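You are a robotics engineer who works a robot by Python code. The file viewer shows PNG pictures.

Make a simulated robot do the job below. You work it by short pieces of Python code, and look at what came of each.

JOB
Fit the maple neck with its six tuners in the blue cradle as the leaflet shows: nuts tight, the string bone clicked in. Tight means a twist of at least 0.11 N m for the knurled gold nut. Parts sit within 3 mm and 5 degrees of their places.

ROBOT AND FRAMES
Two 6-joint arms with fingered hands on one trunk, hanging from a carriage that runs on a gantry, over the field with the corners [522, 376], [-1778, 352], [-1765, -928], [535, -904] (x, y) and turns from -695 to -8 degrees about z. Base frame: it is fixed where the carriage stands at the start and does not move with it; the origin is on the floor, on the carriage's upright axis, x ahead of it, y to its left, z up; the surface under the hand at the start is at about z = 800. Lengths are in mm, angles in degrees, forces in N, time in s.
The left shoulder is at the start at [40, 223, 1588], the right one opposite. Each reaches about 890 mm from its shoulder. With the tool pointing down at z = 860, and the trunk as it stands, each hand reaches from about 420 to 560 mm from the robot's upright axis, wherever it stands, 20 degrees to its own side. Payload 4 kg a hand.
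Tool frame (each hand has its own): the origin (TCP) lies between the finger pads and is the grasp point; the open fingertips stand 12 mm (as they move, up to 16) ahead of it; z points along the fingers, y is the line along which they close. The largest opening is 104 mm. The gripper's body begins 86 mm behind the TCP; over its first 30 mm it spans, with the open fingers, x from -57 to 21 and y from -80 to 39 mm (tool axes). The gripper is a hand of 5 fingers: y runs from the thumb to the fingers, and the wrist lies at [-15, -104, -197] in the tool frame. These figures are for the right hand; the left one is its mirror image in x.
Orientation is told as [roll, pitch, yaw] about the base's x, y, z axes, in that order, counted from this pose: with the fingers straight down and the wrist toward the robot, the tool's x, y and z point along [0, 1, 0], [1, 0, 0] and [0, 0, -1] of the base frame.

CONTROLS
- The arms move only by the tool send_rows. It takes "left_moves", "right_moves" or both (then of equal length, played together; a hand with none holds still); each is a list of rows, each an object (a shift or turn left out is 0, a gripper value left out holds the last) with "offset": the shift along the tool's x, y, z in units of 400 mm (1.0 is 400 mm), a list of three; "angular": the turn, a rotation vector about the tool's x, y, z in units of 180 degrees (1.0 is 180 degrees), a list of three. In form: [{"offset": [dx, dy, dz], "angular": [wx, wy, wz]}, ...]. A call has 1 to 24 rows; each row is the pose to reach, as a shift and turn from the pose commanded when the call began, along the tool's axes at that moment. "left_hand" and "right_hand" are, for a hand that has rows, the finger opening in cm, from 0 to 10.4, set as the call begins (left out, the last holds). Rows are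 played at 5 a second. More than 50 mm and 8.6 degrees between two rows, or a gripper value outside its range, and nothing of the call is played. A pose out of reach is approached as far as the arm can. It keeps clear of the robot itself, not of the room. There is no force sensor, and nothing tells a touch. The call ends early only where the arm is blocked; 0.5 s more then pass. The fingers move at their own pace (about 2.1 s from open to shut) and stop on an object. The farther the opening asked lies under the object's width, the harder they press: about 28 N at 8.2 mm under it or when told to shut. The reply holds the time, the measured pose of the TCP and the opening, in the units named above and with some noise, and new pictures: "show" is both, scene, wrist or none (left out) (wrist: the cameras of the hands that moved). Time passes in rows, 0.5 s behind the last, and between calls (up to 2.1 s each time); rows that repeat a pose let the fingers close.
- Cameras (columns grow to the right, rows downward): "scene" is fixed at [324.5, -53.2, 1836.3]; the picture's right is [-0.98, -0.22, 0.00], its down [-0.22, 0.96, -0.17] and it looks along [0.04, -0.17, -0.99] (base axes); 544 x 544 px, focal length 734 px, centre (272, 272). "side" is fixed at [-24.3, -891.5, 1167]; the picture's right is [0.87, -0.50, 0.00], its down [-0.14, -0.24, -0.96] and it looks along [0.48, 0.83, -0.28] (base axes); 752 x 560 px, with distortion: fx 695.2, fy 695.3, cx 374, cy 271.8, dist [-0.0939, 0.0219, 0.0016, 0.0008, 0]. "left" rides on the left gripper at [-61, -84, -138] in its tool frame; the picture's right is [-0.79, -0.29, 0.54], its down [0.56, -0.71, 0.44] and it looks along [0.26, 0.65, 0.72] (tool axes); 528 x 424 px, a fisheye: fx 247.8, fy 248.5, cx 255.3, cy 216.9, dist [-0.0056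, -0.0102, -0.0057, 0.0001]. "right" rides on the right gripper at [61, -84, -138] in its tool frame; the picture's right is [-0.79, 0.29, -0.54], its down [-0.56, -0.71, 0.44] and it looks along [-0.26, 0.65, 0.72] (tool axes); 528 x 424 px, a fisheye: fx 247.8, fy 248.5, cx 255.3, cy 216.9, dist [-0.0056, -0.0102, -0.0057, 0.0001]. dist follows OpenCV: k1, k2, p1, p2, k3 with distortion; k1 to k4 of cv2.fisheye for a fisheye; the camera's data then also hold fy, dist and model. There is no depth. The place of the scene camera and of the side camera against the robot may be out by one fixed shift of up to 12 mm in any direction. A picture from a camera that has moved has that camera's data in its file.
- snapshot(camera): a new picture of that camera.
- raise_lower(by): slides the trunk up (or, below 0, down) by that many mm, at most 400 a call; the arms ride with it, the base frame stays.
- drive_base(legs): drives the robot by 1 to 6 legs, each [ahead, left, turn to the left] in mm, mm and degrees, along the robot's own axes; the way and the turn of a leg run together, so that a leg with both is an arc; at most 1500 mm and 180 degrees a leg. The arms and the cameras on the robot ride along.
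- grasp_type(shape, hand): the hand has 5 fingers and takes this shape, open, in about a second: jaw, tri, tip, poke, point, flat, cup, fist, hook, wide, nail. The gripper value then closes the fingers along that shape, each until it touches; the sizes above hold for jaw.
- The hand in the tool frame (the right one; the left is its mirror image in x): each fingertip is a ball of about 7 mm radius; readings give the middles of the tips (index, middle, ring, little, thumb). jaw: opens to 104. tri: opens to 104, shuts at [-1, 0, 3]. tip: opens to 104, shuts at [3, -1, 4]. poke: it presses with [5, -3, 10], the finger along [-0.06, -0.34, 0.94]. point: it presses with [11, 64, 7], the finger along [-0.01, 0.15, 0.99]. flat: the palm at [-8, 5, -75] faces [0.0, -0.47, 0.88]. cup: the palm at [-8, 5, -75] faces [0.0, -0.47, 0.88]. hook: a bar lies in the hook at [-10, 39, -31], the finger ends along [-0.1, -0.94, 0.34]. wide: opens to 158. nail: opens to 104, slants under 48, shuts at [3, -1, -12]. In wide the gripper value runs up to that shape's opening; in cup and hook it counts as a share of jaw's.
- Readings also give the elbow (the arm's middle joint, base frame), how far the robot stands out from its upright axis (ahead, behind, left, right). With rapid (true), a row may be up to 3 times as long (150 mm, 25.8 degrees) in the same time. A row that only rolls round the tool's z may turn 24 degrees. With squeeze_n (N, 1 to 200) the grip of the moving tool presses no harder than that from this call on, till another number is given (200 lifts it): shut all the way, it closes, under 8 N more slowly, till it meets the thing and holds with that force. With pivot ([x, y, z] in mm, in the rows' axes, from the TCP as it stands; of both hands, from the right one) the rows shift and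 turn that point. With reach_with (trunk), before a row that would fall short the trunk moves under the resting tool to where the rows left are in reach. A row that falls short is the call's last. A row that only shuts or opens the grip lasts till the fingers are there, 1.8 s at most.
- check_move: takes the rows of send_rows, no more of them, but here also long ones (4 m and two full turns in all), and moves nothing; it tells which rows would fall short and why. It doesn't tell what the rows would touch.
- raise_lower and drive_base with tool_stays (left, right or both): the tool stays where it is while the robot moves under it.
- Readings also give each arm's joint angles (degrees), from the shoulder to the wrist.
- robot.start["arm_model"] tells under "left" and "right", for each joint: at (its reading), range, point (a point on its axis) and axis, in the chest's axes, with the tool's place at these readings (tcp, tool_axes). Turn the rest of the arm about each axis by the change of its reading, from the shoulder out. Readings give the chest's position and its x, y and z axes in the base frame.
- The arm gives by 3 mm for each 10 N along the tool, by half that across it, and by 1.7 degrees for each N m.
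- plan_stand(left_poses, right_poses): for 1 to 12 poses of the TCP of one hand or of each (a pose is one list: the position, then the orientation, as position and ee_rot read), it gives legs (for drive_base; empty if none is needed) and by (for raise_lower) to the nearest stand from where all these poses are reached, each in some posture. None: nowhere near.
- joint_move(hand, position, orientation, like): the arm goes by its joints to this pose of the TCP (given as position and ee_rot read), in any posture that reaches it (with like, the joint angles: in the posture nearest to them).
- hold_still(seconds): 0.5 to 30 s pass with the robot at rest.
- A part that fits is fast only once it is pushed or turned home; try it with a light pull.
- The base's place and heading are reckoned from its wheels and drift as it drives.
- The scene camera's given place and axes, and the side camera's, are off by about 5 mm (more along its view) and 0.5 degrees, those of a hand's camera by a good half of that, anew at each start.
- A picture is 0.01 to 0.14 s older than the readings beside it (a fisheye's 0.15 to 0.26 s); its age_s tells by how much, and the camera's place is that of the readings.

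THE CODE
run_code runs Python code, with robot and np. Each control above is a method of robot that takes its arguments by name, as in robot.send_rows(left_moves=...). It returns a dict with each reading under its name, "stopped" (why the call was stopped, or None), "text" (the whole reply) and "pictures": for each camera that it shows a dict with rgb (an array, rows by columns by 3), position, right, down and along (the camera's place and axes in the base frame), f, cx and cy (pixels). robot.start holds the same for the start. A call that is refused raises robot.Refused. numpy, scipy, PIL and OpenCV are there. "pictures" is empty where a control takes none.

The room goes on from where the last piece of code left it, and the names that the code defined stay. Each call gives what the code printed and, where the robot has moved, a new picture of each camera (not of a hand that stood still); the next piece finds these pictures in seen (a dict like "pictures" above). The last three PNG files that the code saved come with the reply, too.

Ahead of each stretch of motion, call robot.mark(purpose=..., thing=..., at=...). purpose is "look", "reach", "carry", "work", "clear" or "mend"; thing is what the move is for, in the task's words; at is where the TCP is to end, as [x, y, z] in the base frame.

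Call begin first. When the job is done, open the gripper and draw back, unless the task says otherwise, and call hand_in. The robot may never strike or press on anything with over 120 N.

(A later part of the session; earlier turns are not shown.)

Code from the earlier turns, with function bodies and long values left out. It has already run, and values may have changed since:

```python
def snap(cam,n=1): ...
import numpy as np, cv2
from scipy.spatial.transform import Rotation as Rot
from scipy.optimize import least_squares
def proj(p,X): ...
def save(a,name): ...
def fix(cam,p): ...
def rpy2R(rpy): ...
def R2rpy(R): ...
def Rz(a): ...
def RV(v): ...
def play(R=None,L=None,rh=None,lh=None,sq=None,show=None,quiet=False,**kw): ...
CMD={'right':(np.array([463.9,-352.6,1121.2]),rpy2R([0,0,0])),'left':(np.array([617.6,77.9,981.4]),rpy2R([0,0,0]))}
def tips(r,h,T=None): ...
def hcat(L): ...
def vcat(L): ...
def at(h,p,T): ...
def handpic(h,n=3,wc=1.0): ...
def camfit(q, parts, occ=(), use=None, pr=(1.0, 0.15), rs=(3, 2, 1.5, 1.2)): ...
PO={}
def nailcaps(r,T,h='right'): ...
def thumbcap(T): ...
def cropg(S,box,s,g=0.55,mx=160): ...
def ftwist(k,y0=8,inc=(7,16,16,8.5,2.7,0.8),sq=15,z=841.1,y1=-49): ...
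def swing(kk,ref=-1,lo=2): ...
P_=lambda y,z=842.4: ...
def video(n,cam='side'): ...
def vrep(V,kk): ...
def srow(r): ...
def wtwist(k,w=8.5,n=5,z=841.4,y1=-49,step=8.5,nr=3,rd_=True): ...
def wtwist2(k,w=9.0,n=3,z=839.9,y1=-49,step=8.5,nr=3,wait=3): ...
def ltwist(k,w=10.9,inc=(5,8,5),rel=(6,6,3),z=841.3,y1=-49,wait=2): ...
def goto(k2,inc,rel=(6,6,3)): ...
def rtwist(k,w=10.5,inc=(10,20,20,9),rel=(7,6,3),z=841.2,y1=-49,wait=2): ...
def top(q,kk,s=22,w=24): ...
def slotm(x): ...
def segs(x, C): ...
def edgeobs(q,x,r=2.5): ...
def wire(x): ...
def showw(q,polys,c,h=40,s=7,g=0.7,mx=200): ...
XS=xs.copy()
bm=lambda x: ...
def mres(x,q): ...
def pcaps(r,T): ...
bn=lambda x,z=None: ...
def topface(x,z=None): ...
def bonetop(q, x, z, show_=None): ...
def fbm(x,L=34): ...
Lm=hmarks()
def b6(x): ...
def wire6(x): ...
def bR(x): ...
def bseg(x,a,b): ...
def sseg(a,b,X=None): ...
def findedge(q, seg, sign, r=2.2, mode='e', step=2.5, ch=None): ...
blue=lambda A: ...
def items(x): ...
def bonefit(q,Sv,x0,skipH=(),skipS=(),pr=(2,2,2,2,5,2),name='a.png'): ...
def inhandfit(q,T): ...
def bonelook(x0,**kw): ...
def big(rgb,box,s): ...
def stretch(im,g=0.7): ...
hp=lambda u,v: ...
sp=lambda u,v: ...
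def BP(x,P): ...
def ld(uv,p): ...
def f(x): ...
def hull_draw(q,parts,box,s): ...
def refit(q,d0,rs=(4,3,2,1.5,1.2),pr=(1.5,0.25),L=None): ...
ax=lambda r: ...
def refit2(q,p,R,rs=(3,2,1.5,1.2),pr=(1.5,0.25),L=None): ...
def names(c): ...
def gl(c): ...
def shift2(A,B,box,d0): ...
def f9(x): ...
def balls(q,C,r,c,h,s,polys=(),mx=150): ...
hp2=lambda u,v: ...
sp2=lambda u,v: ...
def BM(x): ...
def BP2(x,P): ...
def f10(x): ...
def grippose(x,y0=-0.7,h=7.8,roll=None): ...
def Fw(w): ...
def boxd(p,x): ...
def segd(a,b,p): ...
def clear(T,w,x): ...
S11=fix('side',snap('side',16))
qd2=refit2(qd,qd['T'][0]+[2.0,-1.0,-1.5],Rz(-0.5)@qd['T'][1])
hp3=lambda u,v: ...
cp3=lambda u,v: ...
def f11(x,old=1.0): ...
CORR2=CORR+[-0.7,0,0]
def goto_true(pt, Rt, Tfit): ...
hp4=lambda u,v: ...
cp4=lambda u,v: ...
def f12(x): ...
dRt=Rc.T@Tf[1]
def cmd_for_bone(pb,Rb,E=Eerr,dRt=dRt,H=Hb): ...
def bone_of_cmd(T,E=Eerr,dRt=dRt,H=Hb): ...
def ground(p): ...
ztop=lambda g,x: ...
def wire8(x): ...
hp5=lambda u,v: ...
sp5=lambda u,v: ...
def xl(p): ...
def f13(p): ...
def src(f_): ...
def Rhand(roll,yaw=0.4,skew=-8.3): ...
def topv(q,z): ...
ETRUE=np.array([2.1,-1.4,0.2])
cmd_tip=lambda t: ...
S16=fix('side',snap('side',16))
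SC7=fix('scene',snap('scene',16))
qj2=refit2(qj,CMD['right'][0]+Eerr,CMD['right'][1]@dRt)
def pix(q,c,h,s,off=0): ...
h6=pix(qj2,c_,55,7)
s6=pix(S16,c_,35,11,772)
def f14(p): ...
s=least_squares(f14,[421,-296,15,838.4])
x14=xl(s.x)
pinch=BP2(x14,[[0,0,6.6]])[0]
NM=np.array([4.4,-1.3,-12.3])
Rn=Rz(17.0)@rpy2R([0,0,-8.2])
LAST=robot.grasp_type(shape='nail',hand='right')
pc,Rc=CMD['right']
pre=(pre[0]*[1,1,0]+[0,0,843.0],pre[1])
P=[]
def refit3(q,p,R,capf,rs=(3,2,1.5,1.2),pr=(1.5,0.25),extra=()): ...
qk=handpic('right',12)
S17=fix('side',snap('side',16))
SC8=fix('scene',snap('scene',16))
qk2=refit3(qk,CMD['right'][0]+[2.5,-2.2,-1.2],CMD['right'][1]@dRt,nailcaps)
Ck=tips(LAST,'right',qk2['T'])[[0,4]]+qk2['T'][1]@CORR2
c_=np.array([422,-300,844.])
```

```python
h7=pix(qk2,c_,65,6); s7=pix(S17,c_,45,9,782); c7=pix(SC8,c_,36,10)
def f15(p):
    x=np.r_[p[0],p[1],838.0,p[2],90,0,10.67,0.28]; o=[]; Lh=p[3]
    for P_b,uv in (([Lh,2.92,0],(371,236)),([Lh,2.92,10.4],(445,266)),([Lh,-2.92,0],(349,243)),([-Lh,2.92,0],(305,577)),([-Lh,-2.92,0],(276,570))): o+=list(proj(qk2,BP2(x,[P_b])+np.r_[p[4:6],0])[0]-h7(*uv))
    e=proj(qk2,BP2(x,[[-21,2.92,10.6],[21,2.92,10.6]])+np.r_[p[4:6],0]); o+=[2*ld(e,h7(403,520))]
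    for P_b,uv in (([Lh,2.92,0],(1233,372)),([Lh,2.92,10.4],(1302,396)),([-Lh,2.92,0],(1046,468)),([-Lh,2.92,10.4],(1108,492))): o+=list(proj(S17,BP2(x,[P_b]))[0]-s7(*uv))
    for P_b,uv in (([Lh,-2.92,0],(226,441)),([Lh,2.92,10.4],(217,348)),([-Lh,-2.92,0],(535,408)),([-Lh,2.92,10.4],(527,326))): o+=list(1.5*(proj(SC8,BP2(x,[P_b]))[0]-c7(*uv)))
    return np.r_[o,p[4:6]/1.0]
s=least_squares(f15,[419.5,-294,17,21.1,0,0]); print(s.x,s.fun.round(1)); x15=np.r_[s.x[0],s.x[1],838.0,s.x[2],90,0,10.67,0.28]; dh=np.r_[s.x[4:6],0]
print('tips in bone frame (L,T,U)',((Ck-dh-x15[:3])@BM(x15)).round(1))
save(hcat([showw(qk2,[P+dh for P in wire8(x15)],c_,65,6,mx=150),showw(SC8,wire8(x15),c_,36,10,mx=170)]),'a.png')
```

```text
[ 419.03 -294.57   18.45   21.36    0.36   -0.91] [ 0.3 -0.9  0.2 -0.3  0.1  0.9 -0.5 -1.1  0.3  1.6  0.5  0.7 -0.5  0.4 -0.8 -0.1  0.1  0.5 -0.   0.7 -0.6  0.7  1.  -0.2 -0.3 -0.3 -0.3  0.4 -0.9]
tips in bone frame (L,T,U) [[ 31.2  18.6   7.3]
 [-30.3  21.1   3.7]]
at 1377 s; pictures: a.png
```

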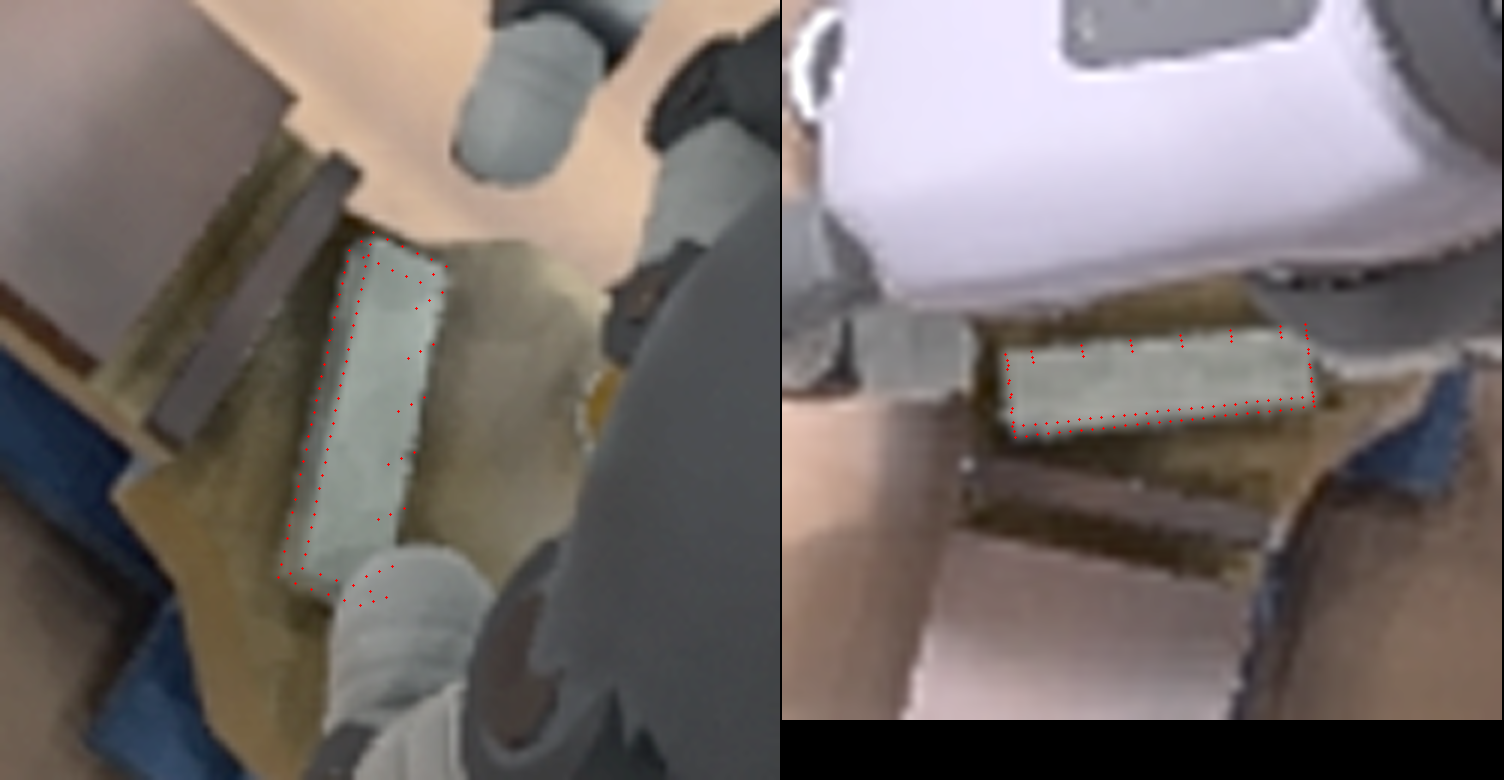

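```python
pc,Rc=CMD['right']; Lb,Ub=BM(x15)[:,0],BM(x15)[:,2]
NMk=np.array([5.1,-0.9,-12.7]); m0=pc+Rc@NMk
Rg=Rot.from_rotvec(np.radians(1.3)*Ub).as_matrix()@Rz(2.7)@Rc
print('index up by',((Rg-Rc)@np.array([8.7,29.7,-11.6]))[2])
m1=m0-1.3*Lb+0.2*Ub; pg=m1-Rg@NMk; pg[2]=827.2
P=[(np.r_[pg[:2],pc[2]+(pg[2]-pc[2])*g_],Rg) for g_ in (0.15,0.45,0.75,0.93,1.0)]
robot.mark(purpose='mend',thing='string bone',at=[float(v) for v in pg])
r=play(R=P,rh=49.5,quiet=True)
print(LAST['stopped'],LAST['clock'],LAST['right_position'],pg.round(1),LAST['right_ee_rot'],LAST['right_gripper_width'],LAST['right_fingertips'])
ql=handpic('right',12); S18=fix('side',snap('side',16)); SC9=fix('scene',snap('scene',16))
ql2=refit3(ql,CMD['right'][0]+[2.3,-2.8,0.5],CMD['right'][1]@(Rc.T@qk2['T'][1]),nailcaps)
Cl=tips(LAST,'right',ql2['T'])[[0,4]]+ql2['T'][1]@CORR2; print(Cl.round(1),((Cl-dh-x15[:3])@BM(x15)).round(1))
c_=np.array([421,-299,840.])
save(hcat([balls(ql2,Cl,7,c_,65,6,[P+dh for P in wire8(x15)]),balls(S18,Cl,7,c_,45,9,wire8(x15))]),'a.png')
save(hcat([showw(SC9,[],c_,h=36,s=10,mx=170),balls(SC9,Cl,7,c_,36,10,wire8(x15))]),'b.png')
```

```text
index up by 0.6897654575181299
None 1378.2 [422.7, -305.3, 829.3] [ 421.2 -302.9  827.2] [0.0, -1.1, 11.5] 48.3 [[8.1, 30.7, -11.1], [-9.7, -3.2, -47.0], [-26.1, -7.0, -54.4], [-41.8, -10.2, -61.8], [1.8, -32.4, -12.4]]
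camfit [ 0.28 -1.15 -2.02 -0.83  1.34 -0.6 ] [0.17 0.09 0.2  0.14 0.18 0.09] 0.75 tcp-cmd [ 2.58 -3.95 -1.52]
[[ 451.5 -293.4  838.5]
 [ 390.5 -311.   840.2]] [[ 31.1   0.5   8.2]
 [-32.3   2.2   5.6]]
at 1379 s; pictures: scene, right, side, a.png, b.png
```

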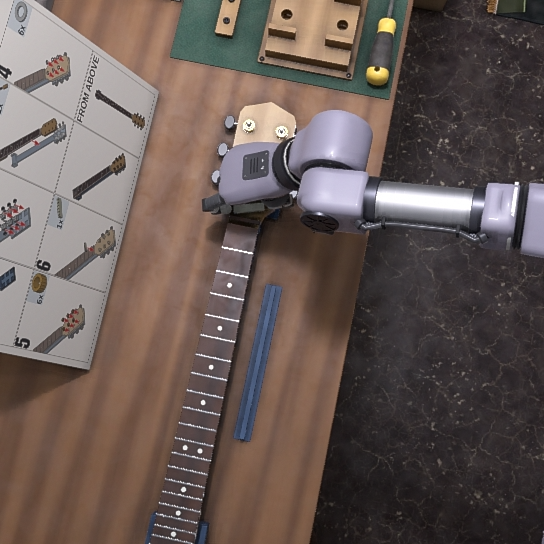

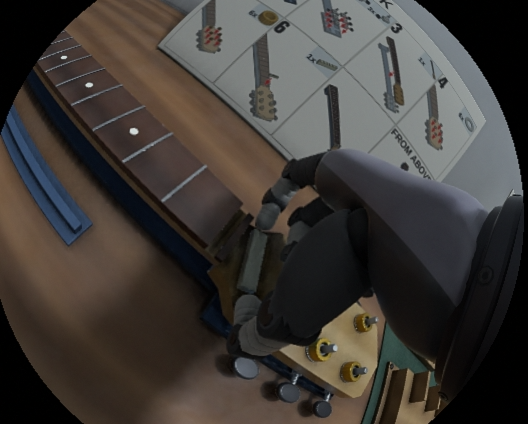

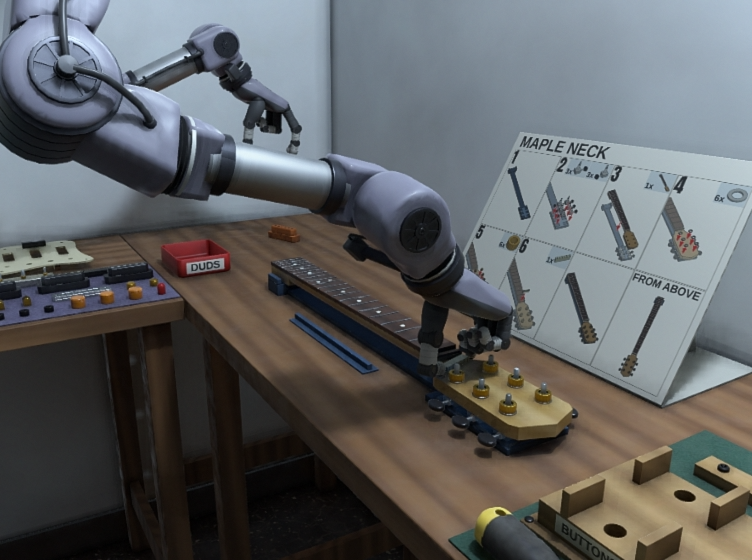

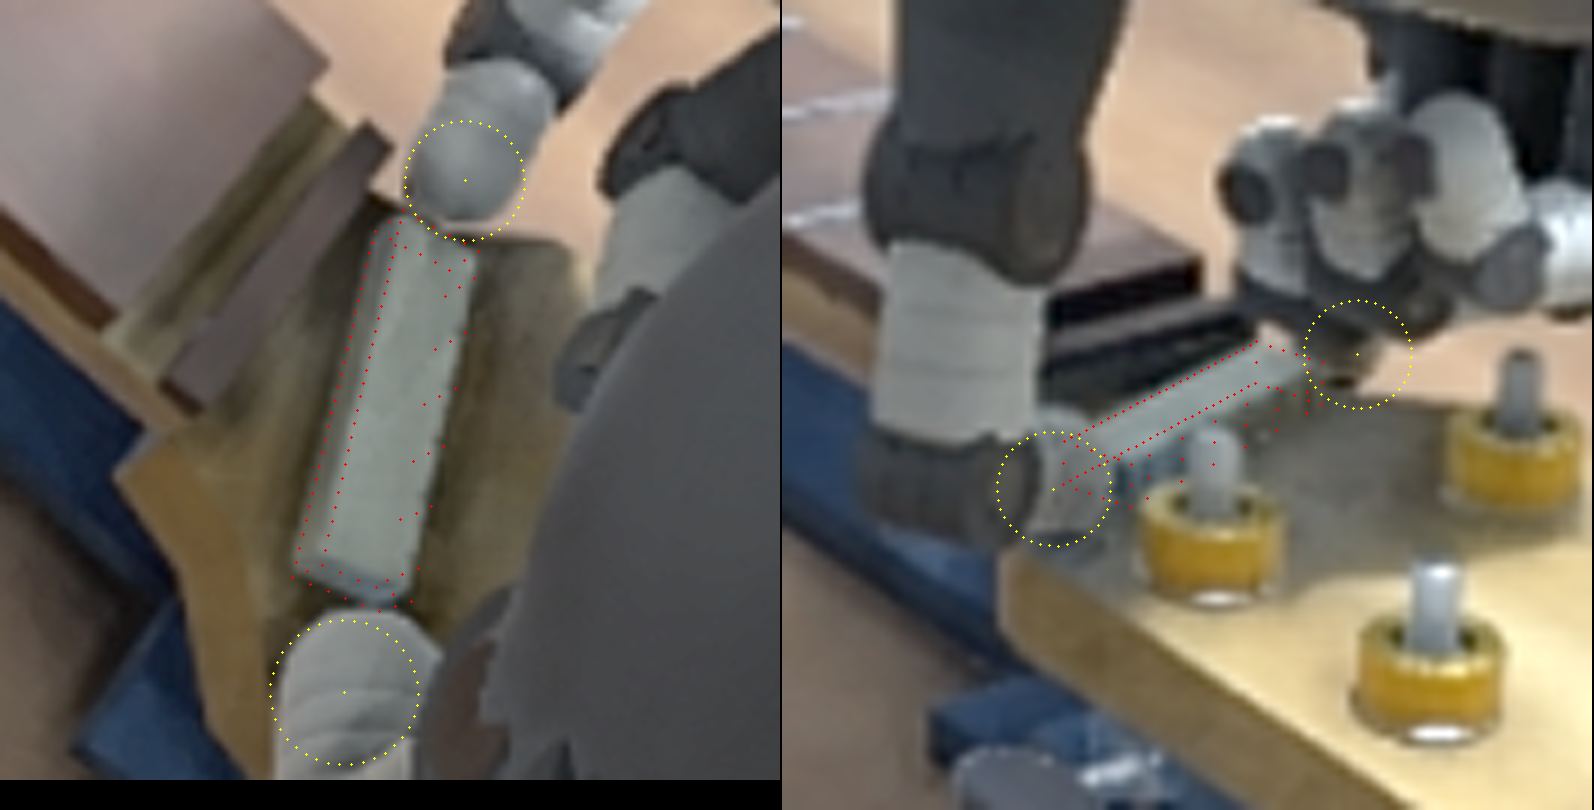

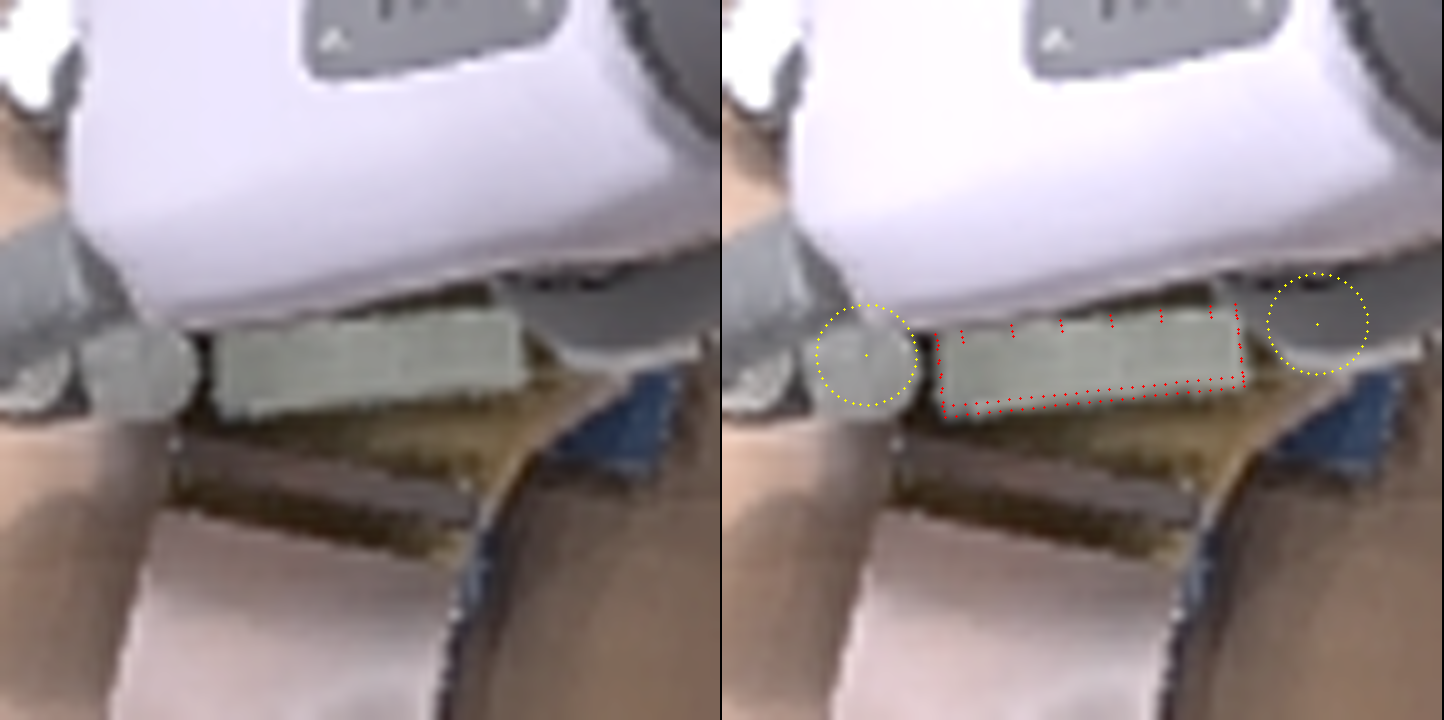

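```python
pc,Rc=CMD['right']
robot.mark(purpose='mend',thing='string bone',at=[float(v) for v in pc])
r=play(R=[(pc,Rc)]*4,rh=31,sq=5,quiet=True)
print(LAST['stopped'],LAST['clock'],LAST['right_position'],LAST['right_ee_rot'],LAST['right_gripper_width'],LAST['right_fingertips'])
qm=handpic('right',12); S19=fix('side',snap('side',16)); SC10=fix('scene',snap('scene',16))
save(hcat([cropg(ql['raw'],(215,195,305,335),6,0.7,110),cropg(qm['raw'],(215,195,305,335),6,0.7,110)]),'a.png')
save(vcat([hcat([showw(S18,[],c_,40,9,mx=150),showw(S19,[],c_,40,9,mx=150)]),hcat([showw(SC9,[],c_,h=36,s=10,mx=170),showw(SC10,[],c_,h=36,s=10,mx=170)])]),'b.png')
```

```text
None 1380.4 [423.5, -304.3, 828.6] [0.1, -1.4, 11.6] 39.6 [[7.5, 26.0, -11.8], [-9.8, -3.8, -51.1], [-26.5, -6.8, -60.2], [-41.9, -10.2, -64.8], [0.6, -24.9, -14.6]]
at 1384 s; pictures: scene, right, side, a.png, b.png
```

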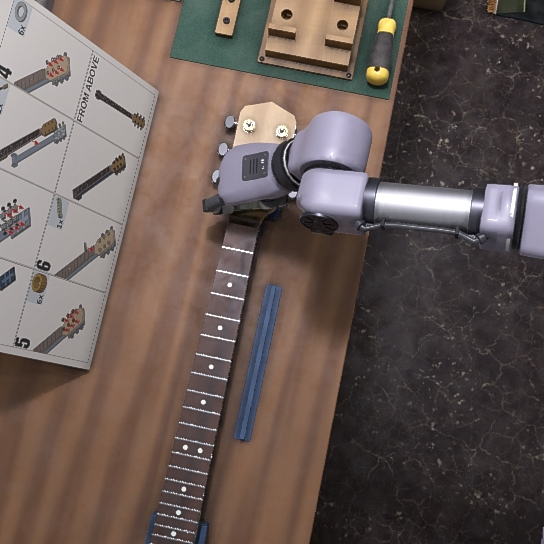

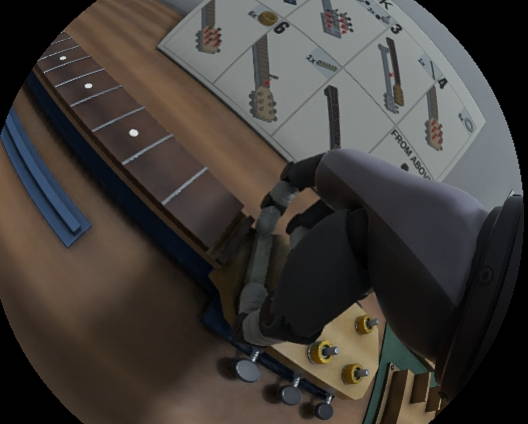

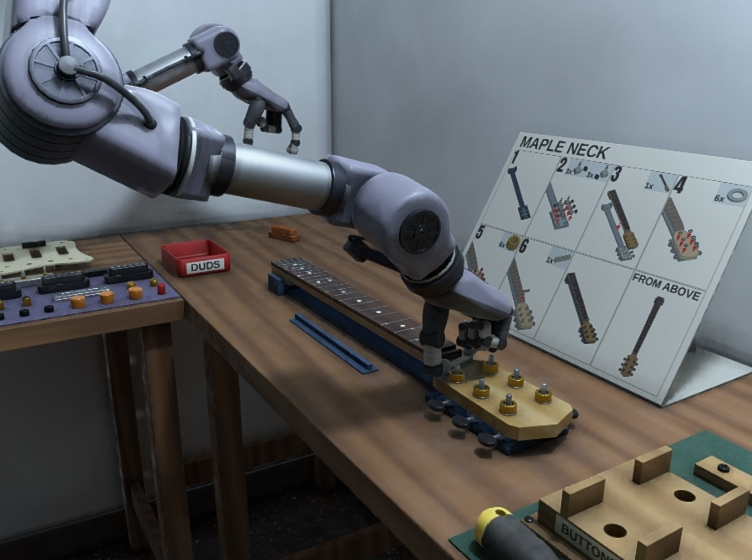

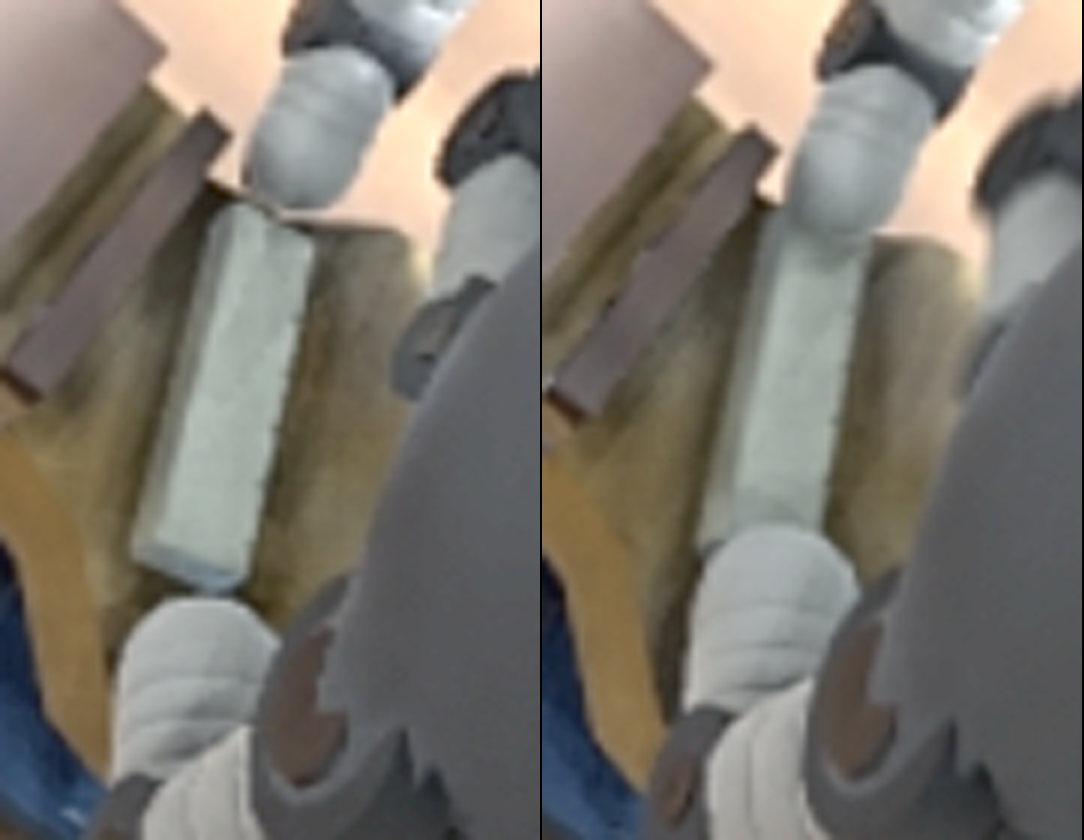

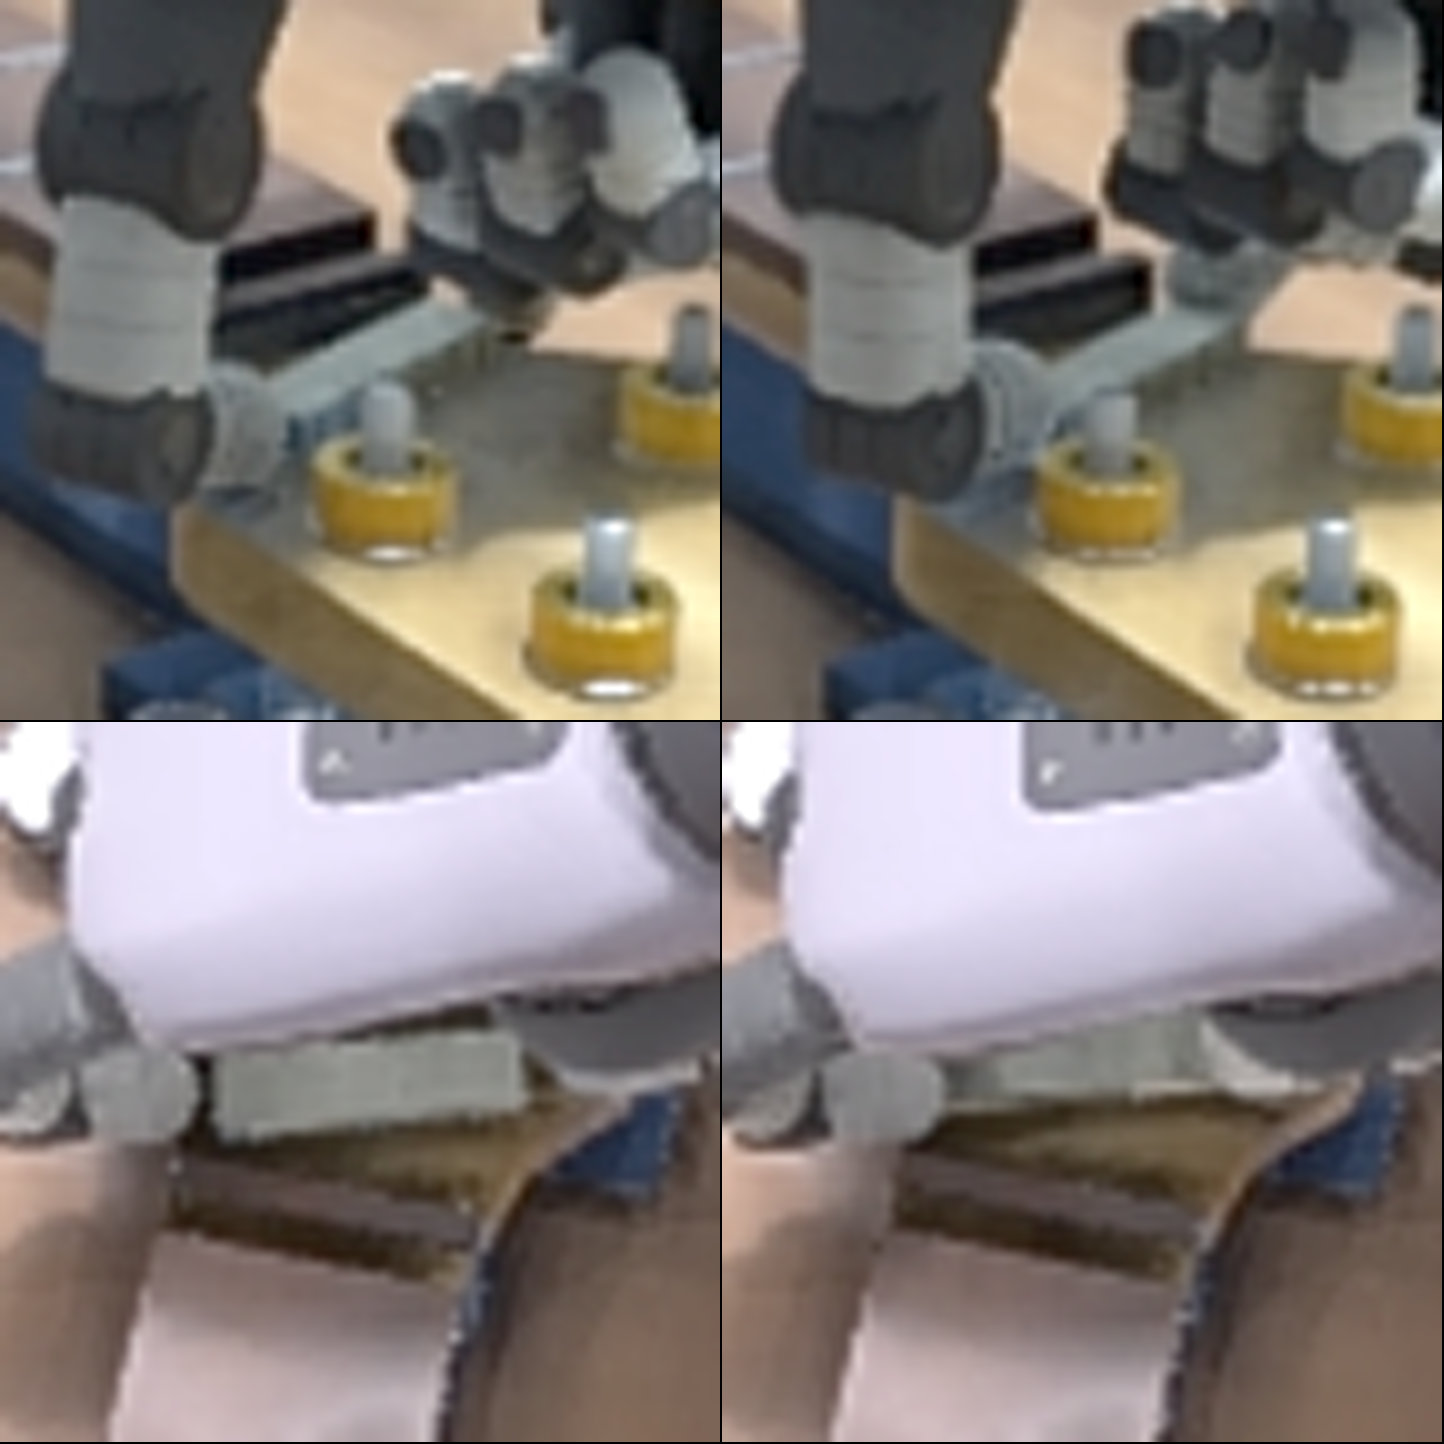

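```python
qm=handpic('right',6); S19=fix('side',snap('side',10)); SC10=fix('scene',snap('scene',10))
save(hcat([cropg(ql['raw'],(215,195,305,335),6,0.7,110),cropg(qm['raw'],(215,195,305,335),6,0.7,110)]),'a.png')
save(vcat([hcat([showw(S18,[],c_,40,9,mx=150),showw(S19,[],c_,40,9,mx=150)]),hcat([showw(SC9,[],c_,h=36,s=10,mx=170),showw(SC10,[],c_,h=36,s=10,mx=170)])]),'b.png')
```

```text
at 1388 s; pictures: a.png, b.png
```

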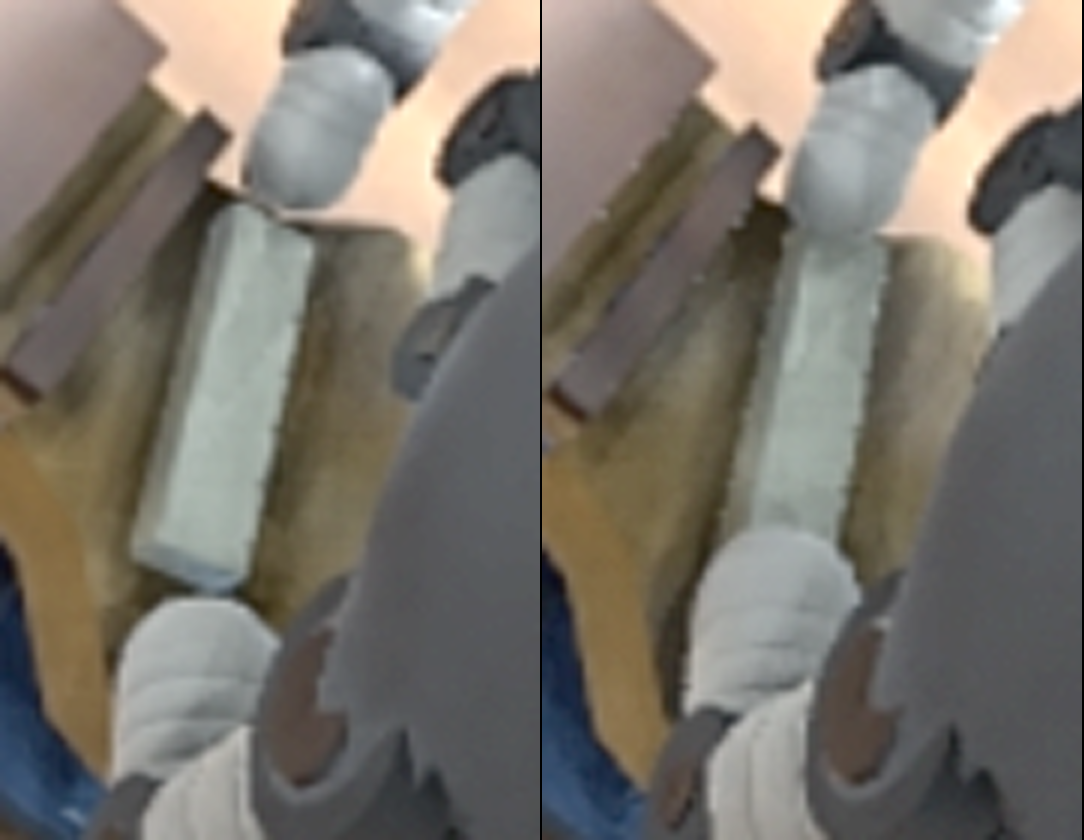

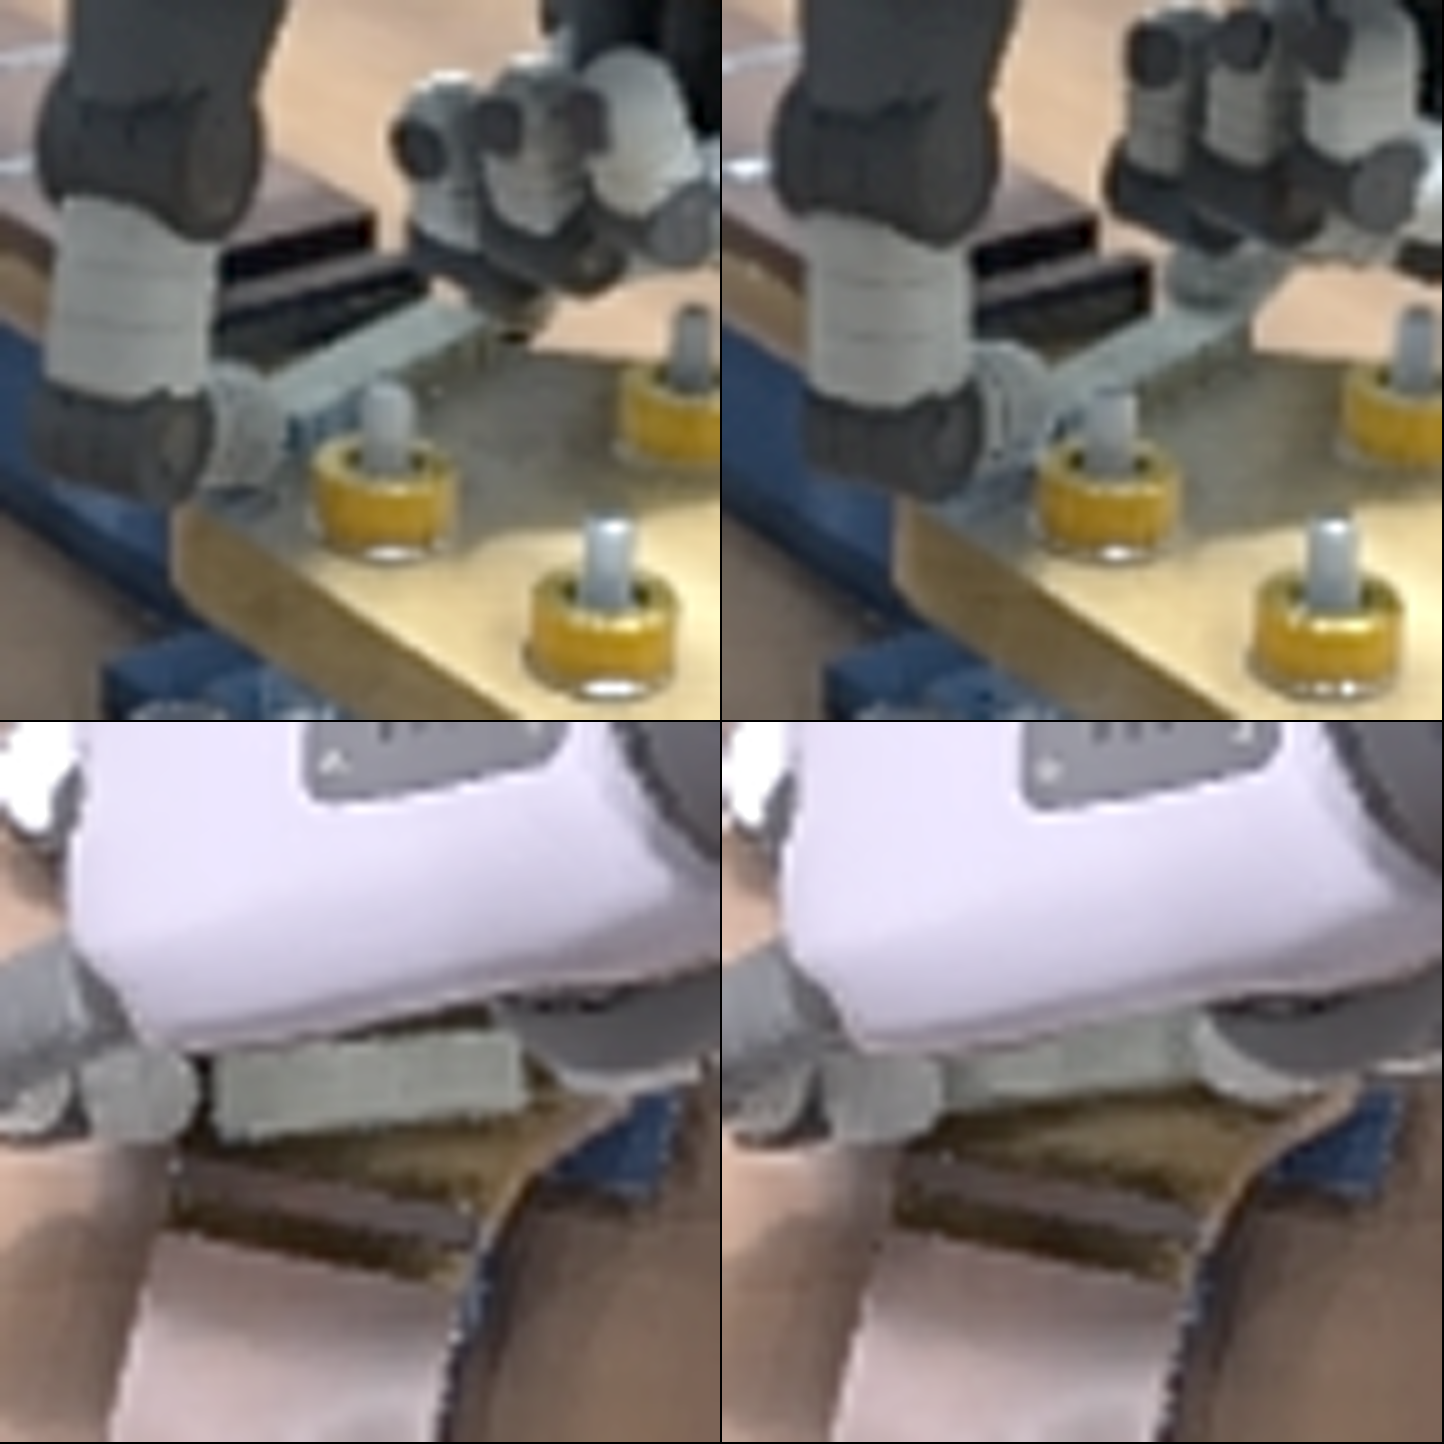

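```python
pc,Rc=CMD['right']
robot.mark(purpose='mend',thing='string bone',at=[float(v) for v in pc+[0,0,2]])
r=play(R=[(pc+[0,0,0.5],Rc),(pc+[0,0,1.2],Rc),(pc+[0,0,2.0],Rc)],rh=49,quiet=True)
print(LAST['stopped'],LAST['clock'],LAST['right_position'],LAST['right_ee_rot'],LAST['right_gripper_width'],LAST['right_fingertips'])
qn=handpic('right',10); S20=fix('side',snap('side',14)); SC11=fix('scene',snap('scene',14))
save(hcat([cropg(ql['raw'],(215,195,305,335),6,0.7,110),cropg(qn['raw'],(215,195,305,335),6,0.7,110)]),'a.png')
save(vcat([hcat([showw(S18,[],c_,40,9,mx=150),showw(S20,[],c_,40,9,mx=150)]),hcat([showw(SC9,[],c_,h=36,s=10,mx=170),showw(SC11,[],c_,h=36,s=10,mx=170)])]),'b.png')
```

```text
None 1389.2 [422.0, -305.9, 830.5] [0.1, -1.3, 11.6] 48.4 [[8.9, 30.8, -11.0], [-10.3, -3.6, -46.8], [-26.4, -6.8, -54.9], [-42.0, -10.1, -61.2], [-0.3, -32.9, -13.5]]
at 1389 s; pictures: scene, right, side, a.png, b.png
```

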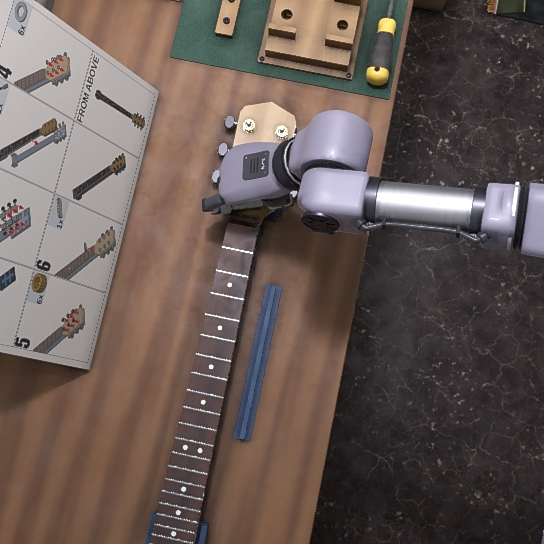

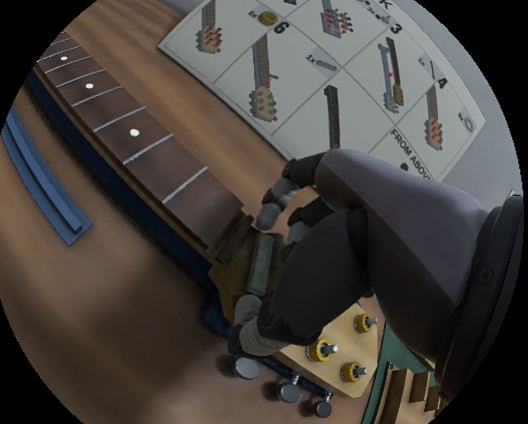

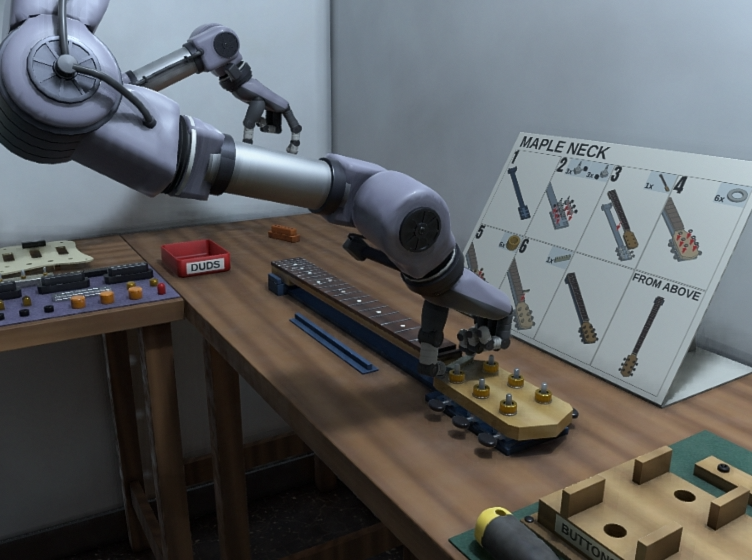

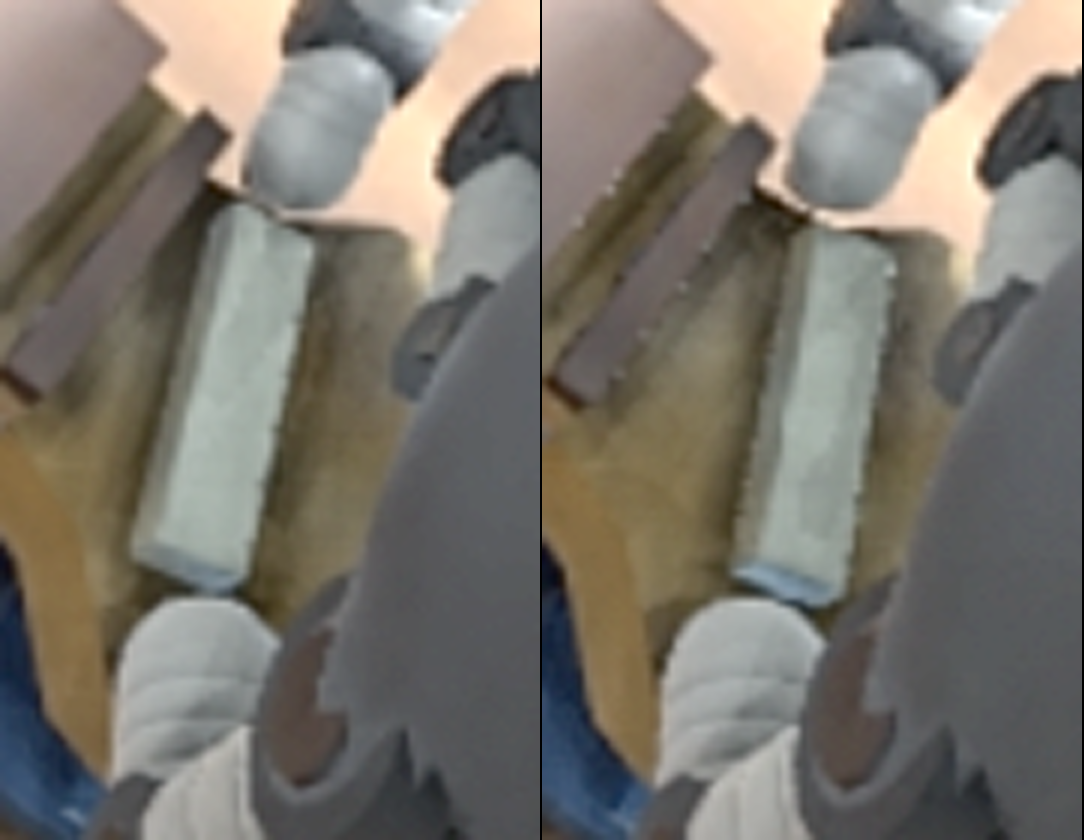

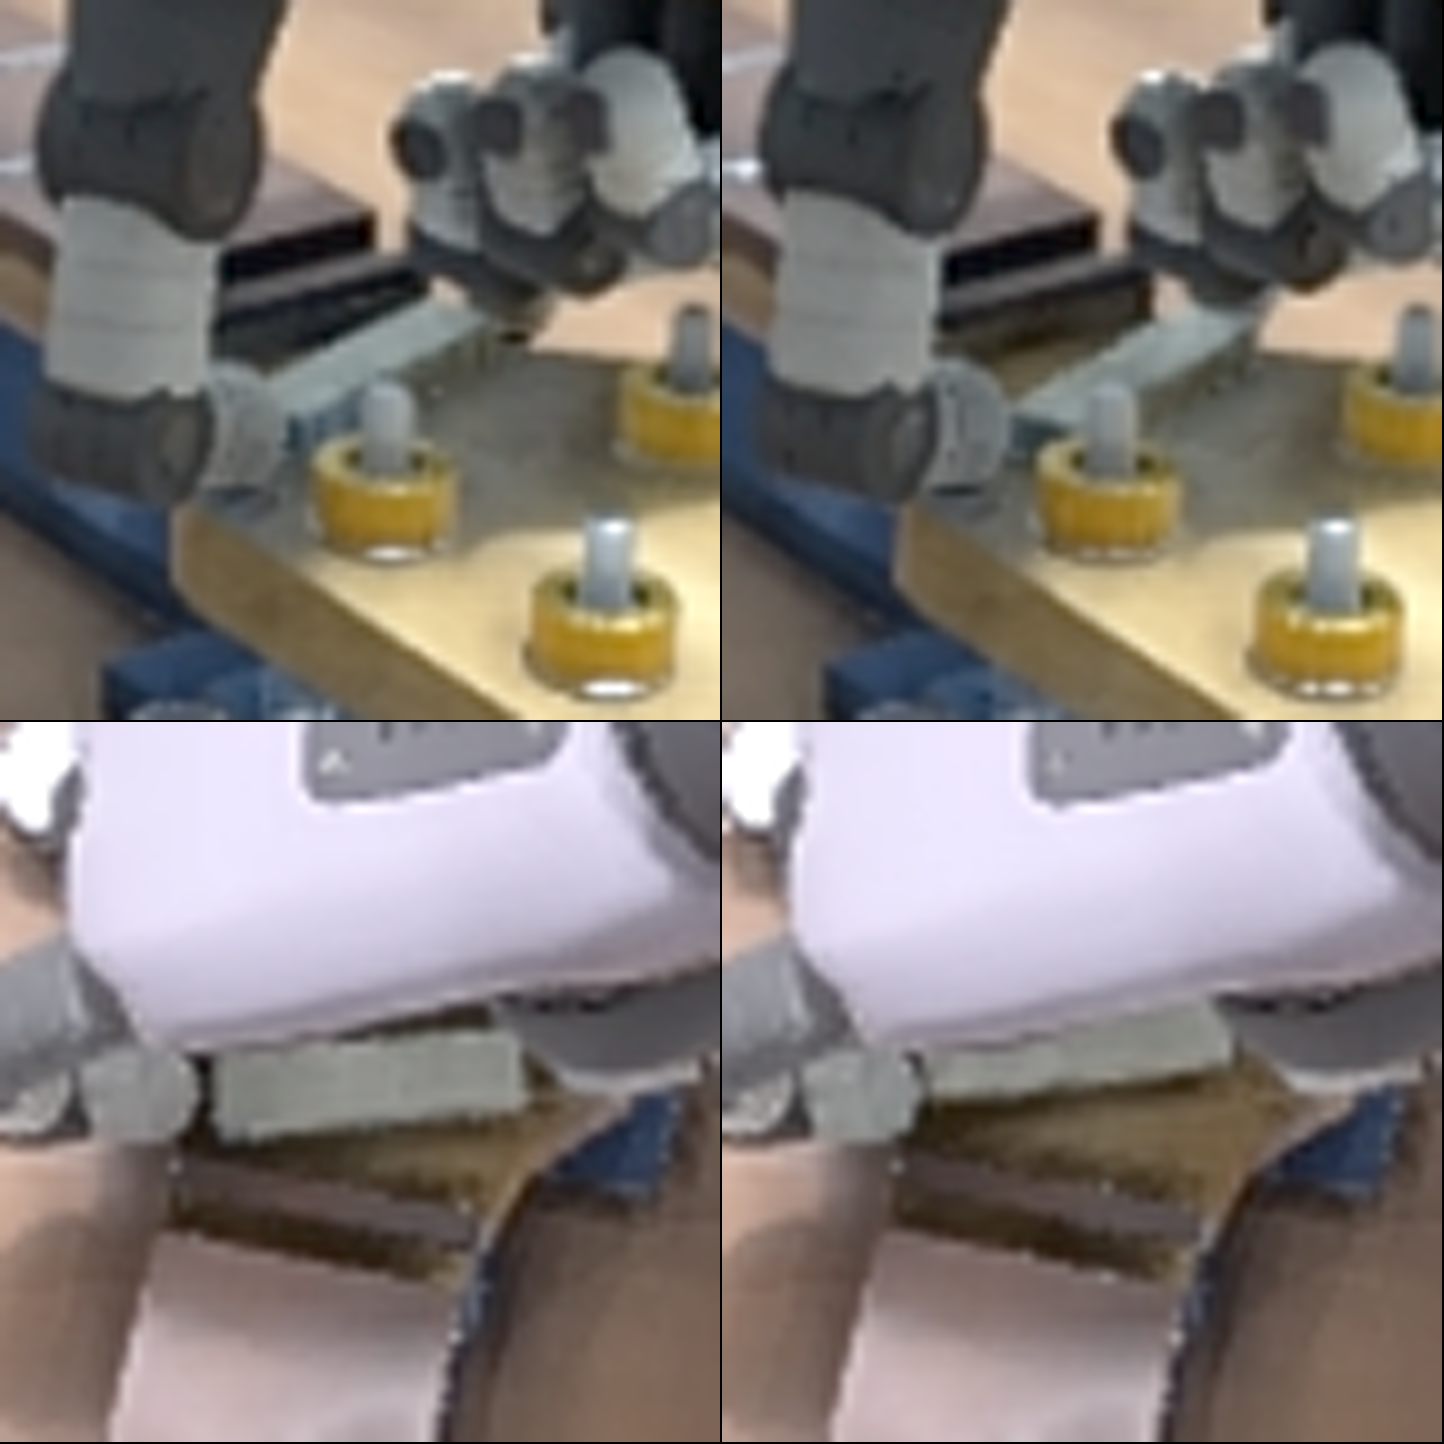

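```python
qn2=refit3(qn,CMD['right'][0]+[2.4,-3.2,0.3],CMD['right'][1]@dRt,nailcaps,pr=(0.7,0.25))
h8=lambda u,v,off=542:np.array([215+(u-off+0.5)/6-0.5,195+(v+0.5)/6-0.5])
s8=pix(S20,c_,40,9,722); c8=lambda u,v:pix(SC11,c_,36,10,722)(u,v-722)
def f16(p):
    x=np.r_[p[0],p[1],838.0,p[2],90,0,10.67,0.28]; o=[]; Lh=21.3; d=np.r_[p[3:5],0]
    for P_b,uv in (([Lh,2.92,0],(817,222)),([Lh,2.92,10.4],(895,250)),([Lh,-2.92,0],(796,231)),([-Lh,2.92,0],(762,562)),([-Lh,-2.92,0],(731,573)),([-Lh,2.92,10.4],(845,590))): o+=list(proj(qn2,BP2(x,[P_b])+d)[0]-h8(*uv))
    for P_b,uv in (([-Lh,2.92,0],(1007,412)),([Lh,2.92,10.4],(1260,327))): o+=list(proj(S20,BP2(x,[P_b]))[0]-s8(*uv))
    e=proj(S20,BP2(x,[[-21,2.92,0],[21,2.92,0]])); o+=[2*ld(e,s8(1160,322))]
    for P_b,uv in (([Lh,-2.92,0],(932,1100)),([-Lh,-2.92,0],(1236,1055))): o+=list(1.5*(proj(SC11,BP2(x,[P_b]))[0]-c8(*uv)))
    return np.r_[o,p[3:5]/1.5]
s=least_squares(f16,[421,-300,20,0,0]); print(s.x,s.fun.round(1)); x16=np.r_[s.x[0],s.x[1],838.0,s.x[2],90,0,10.67,0.28]; dh2=np.r_[s.x[3:5],0]
Cn=tips(LAST,'right',qn2['T'])[[0,4]]+qn2['T'][1]@CORR2; print('tips (L,T,U)',((Cn-dh2-x16[:3])@BM(x16)).round(1))
print('N3 in bone frame',((np.r_[PO['N3'],838]-x16[:3])@BM(x16)).round(1),'F3',((np.r_[PO['F3'],838]-x16[:3])@BM(x16)).round(1), 'nut radius',np.ptp(Lm[13][:,0])/2,'washer',np.ptp(Lm[12][:,0])/2)
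save(hcat([balls(qn2,Cn,7,c_,65,6,[P+dh2 for P in wire8(x16)],mx=120),balls(S20,Cn-dh2,7,c_,45,9,wire8(x16))]),'a.png')
save(hcat([cropg(S20,(335,225,385,275),12,0.7,130),cropg(S11,(378,235,428,285),12,0.7,130)]),'b.png')
print(proj(S20,np.array([qn2['position']])),proj(S11,np.array([qd2['position']])))
```

```text
camfit [ 0.56  1.12  1.39 -0.07  0.27 -0.06] [0.17 0.1  0.31 0.14 0.22 0.09] 0.61 tcp-cmd [ 2.96 -2.08  1.69]
[ 422.27 -300.41   20.05    3.81   -0.27] [ 0.1 -0.5 -0.9  0.7 -0.9  1.4  0.  -0.3  0.4 -0.   0.1  0.   0.4 -0.3  0.4 -0.2 -0.6 -0.2 -0.2 -0.7  0.7  2.5 -0.2]
tips (L,T,U) [[ 27.3   6.3  -0.2]
 [-37.1   7.9  -2.1]]
N3 in bone frame [-34.3  -0.   22.9] F3 [10.7 -0.  39.1] nut radius 8.399999999999977 washer 9.050000000000011
[[370.85 256.38]] [[405.01 267.24]]
at 1389 s; pictures: a.png, b.png
```

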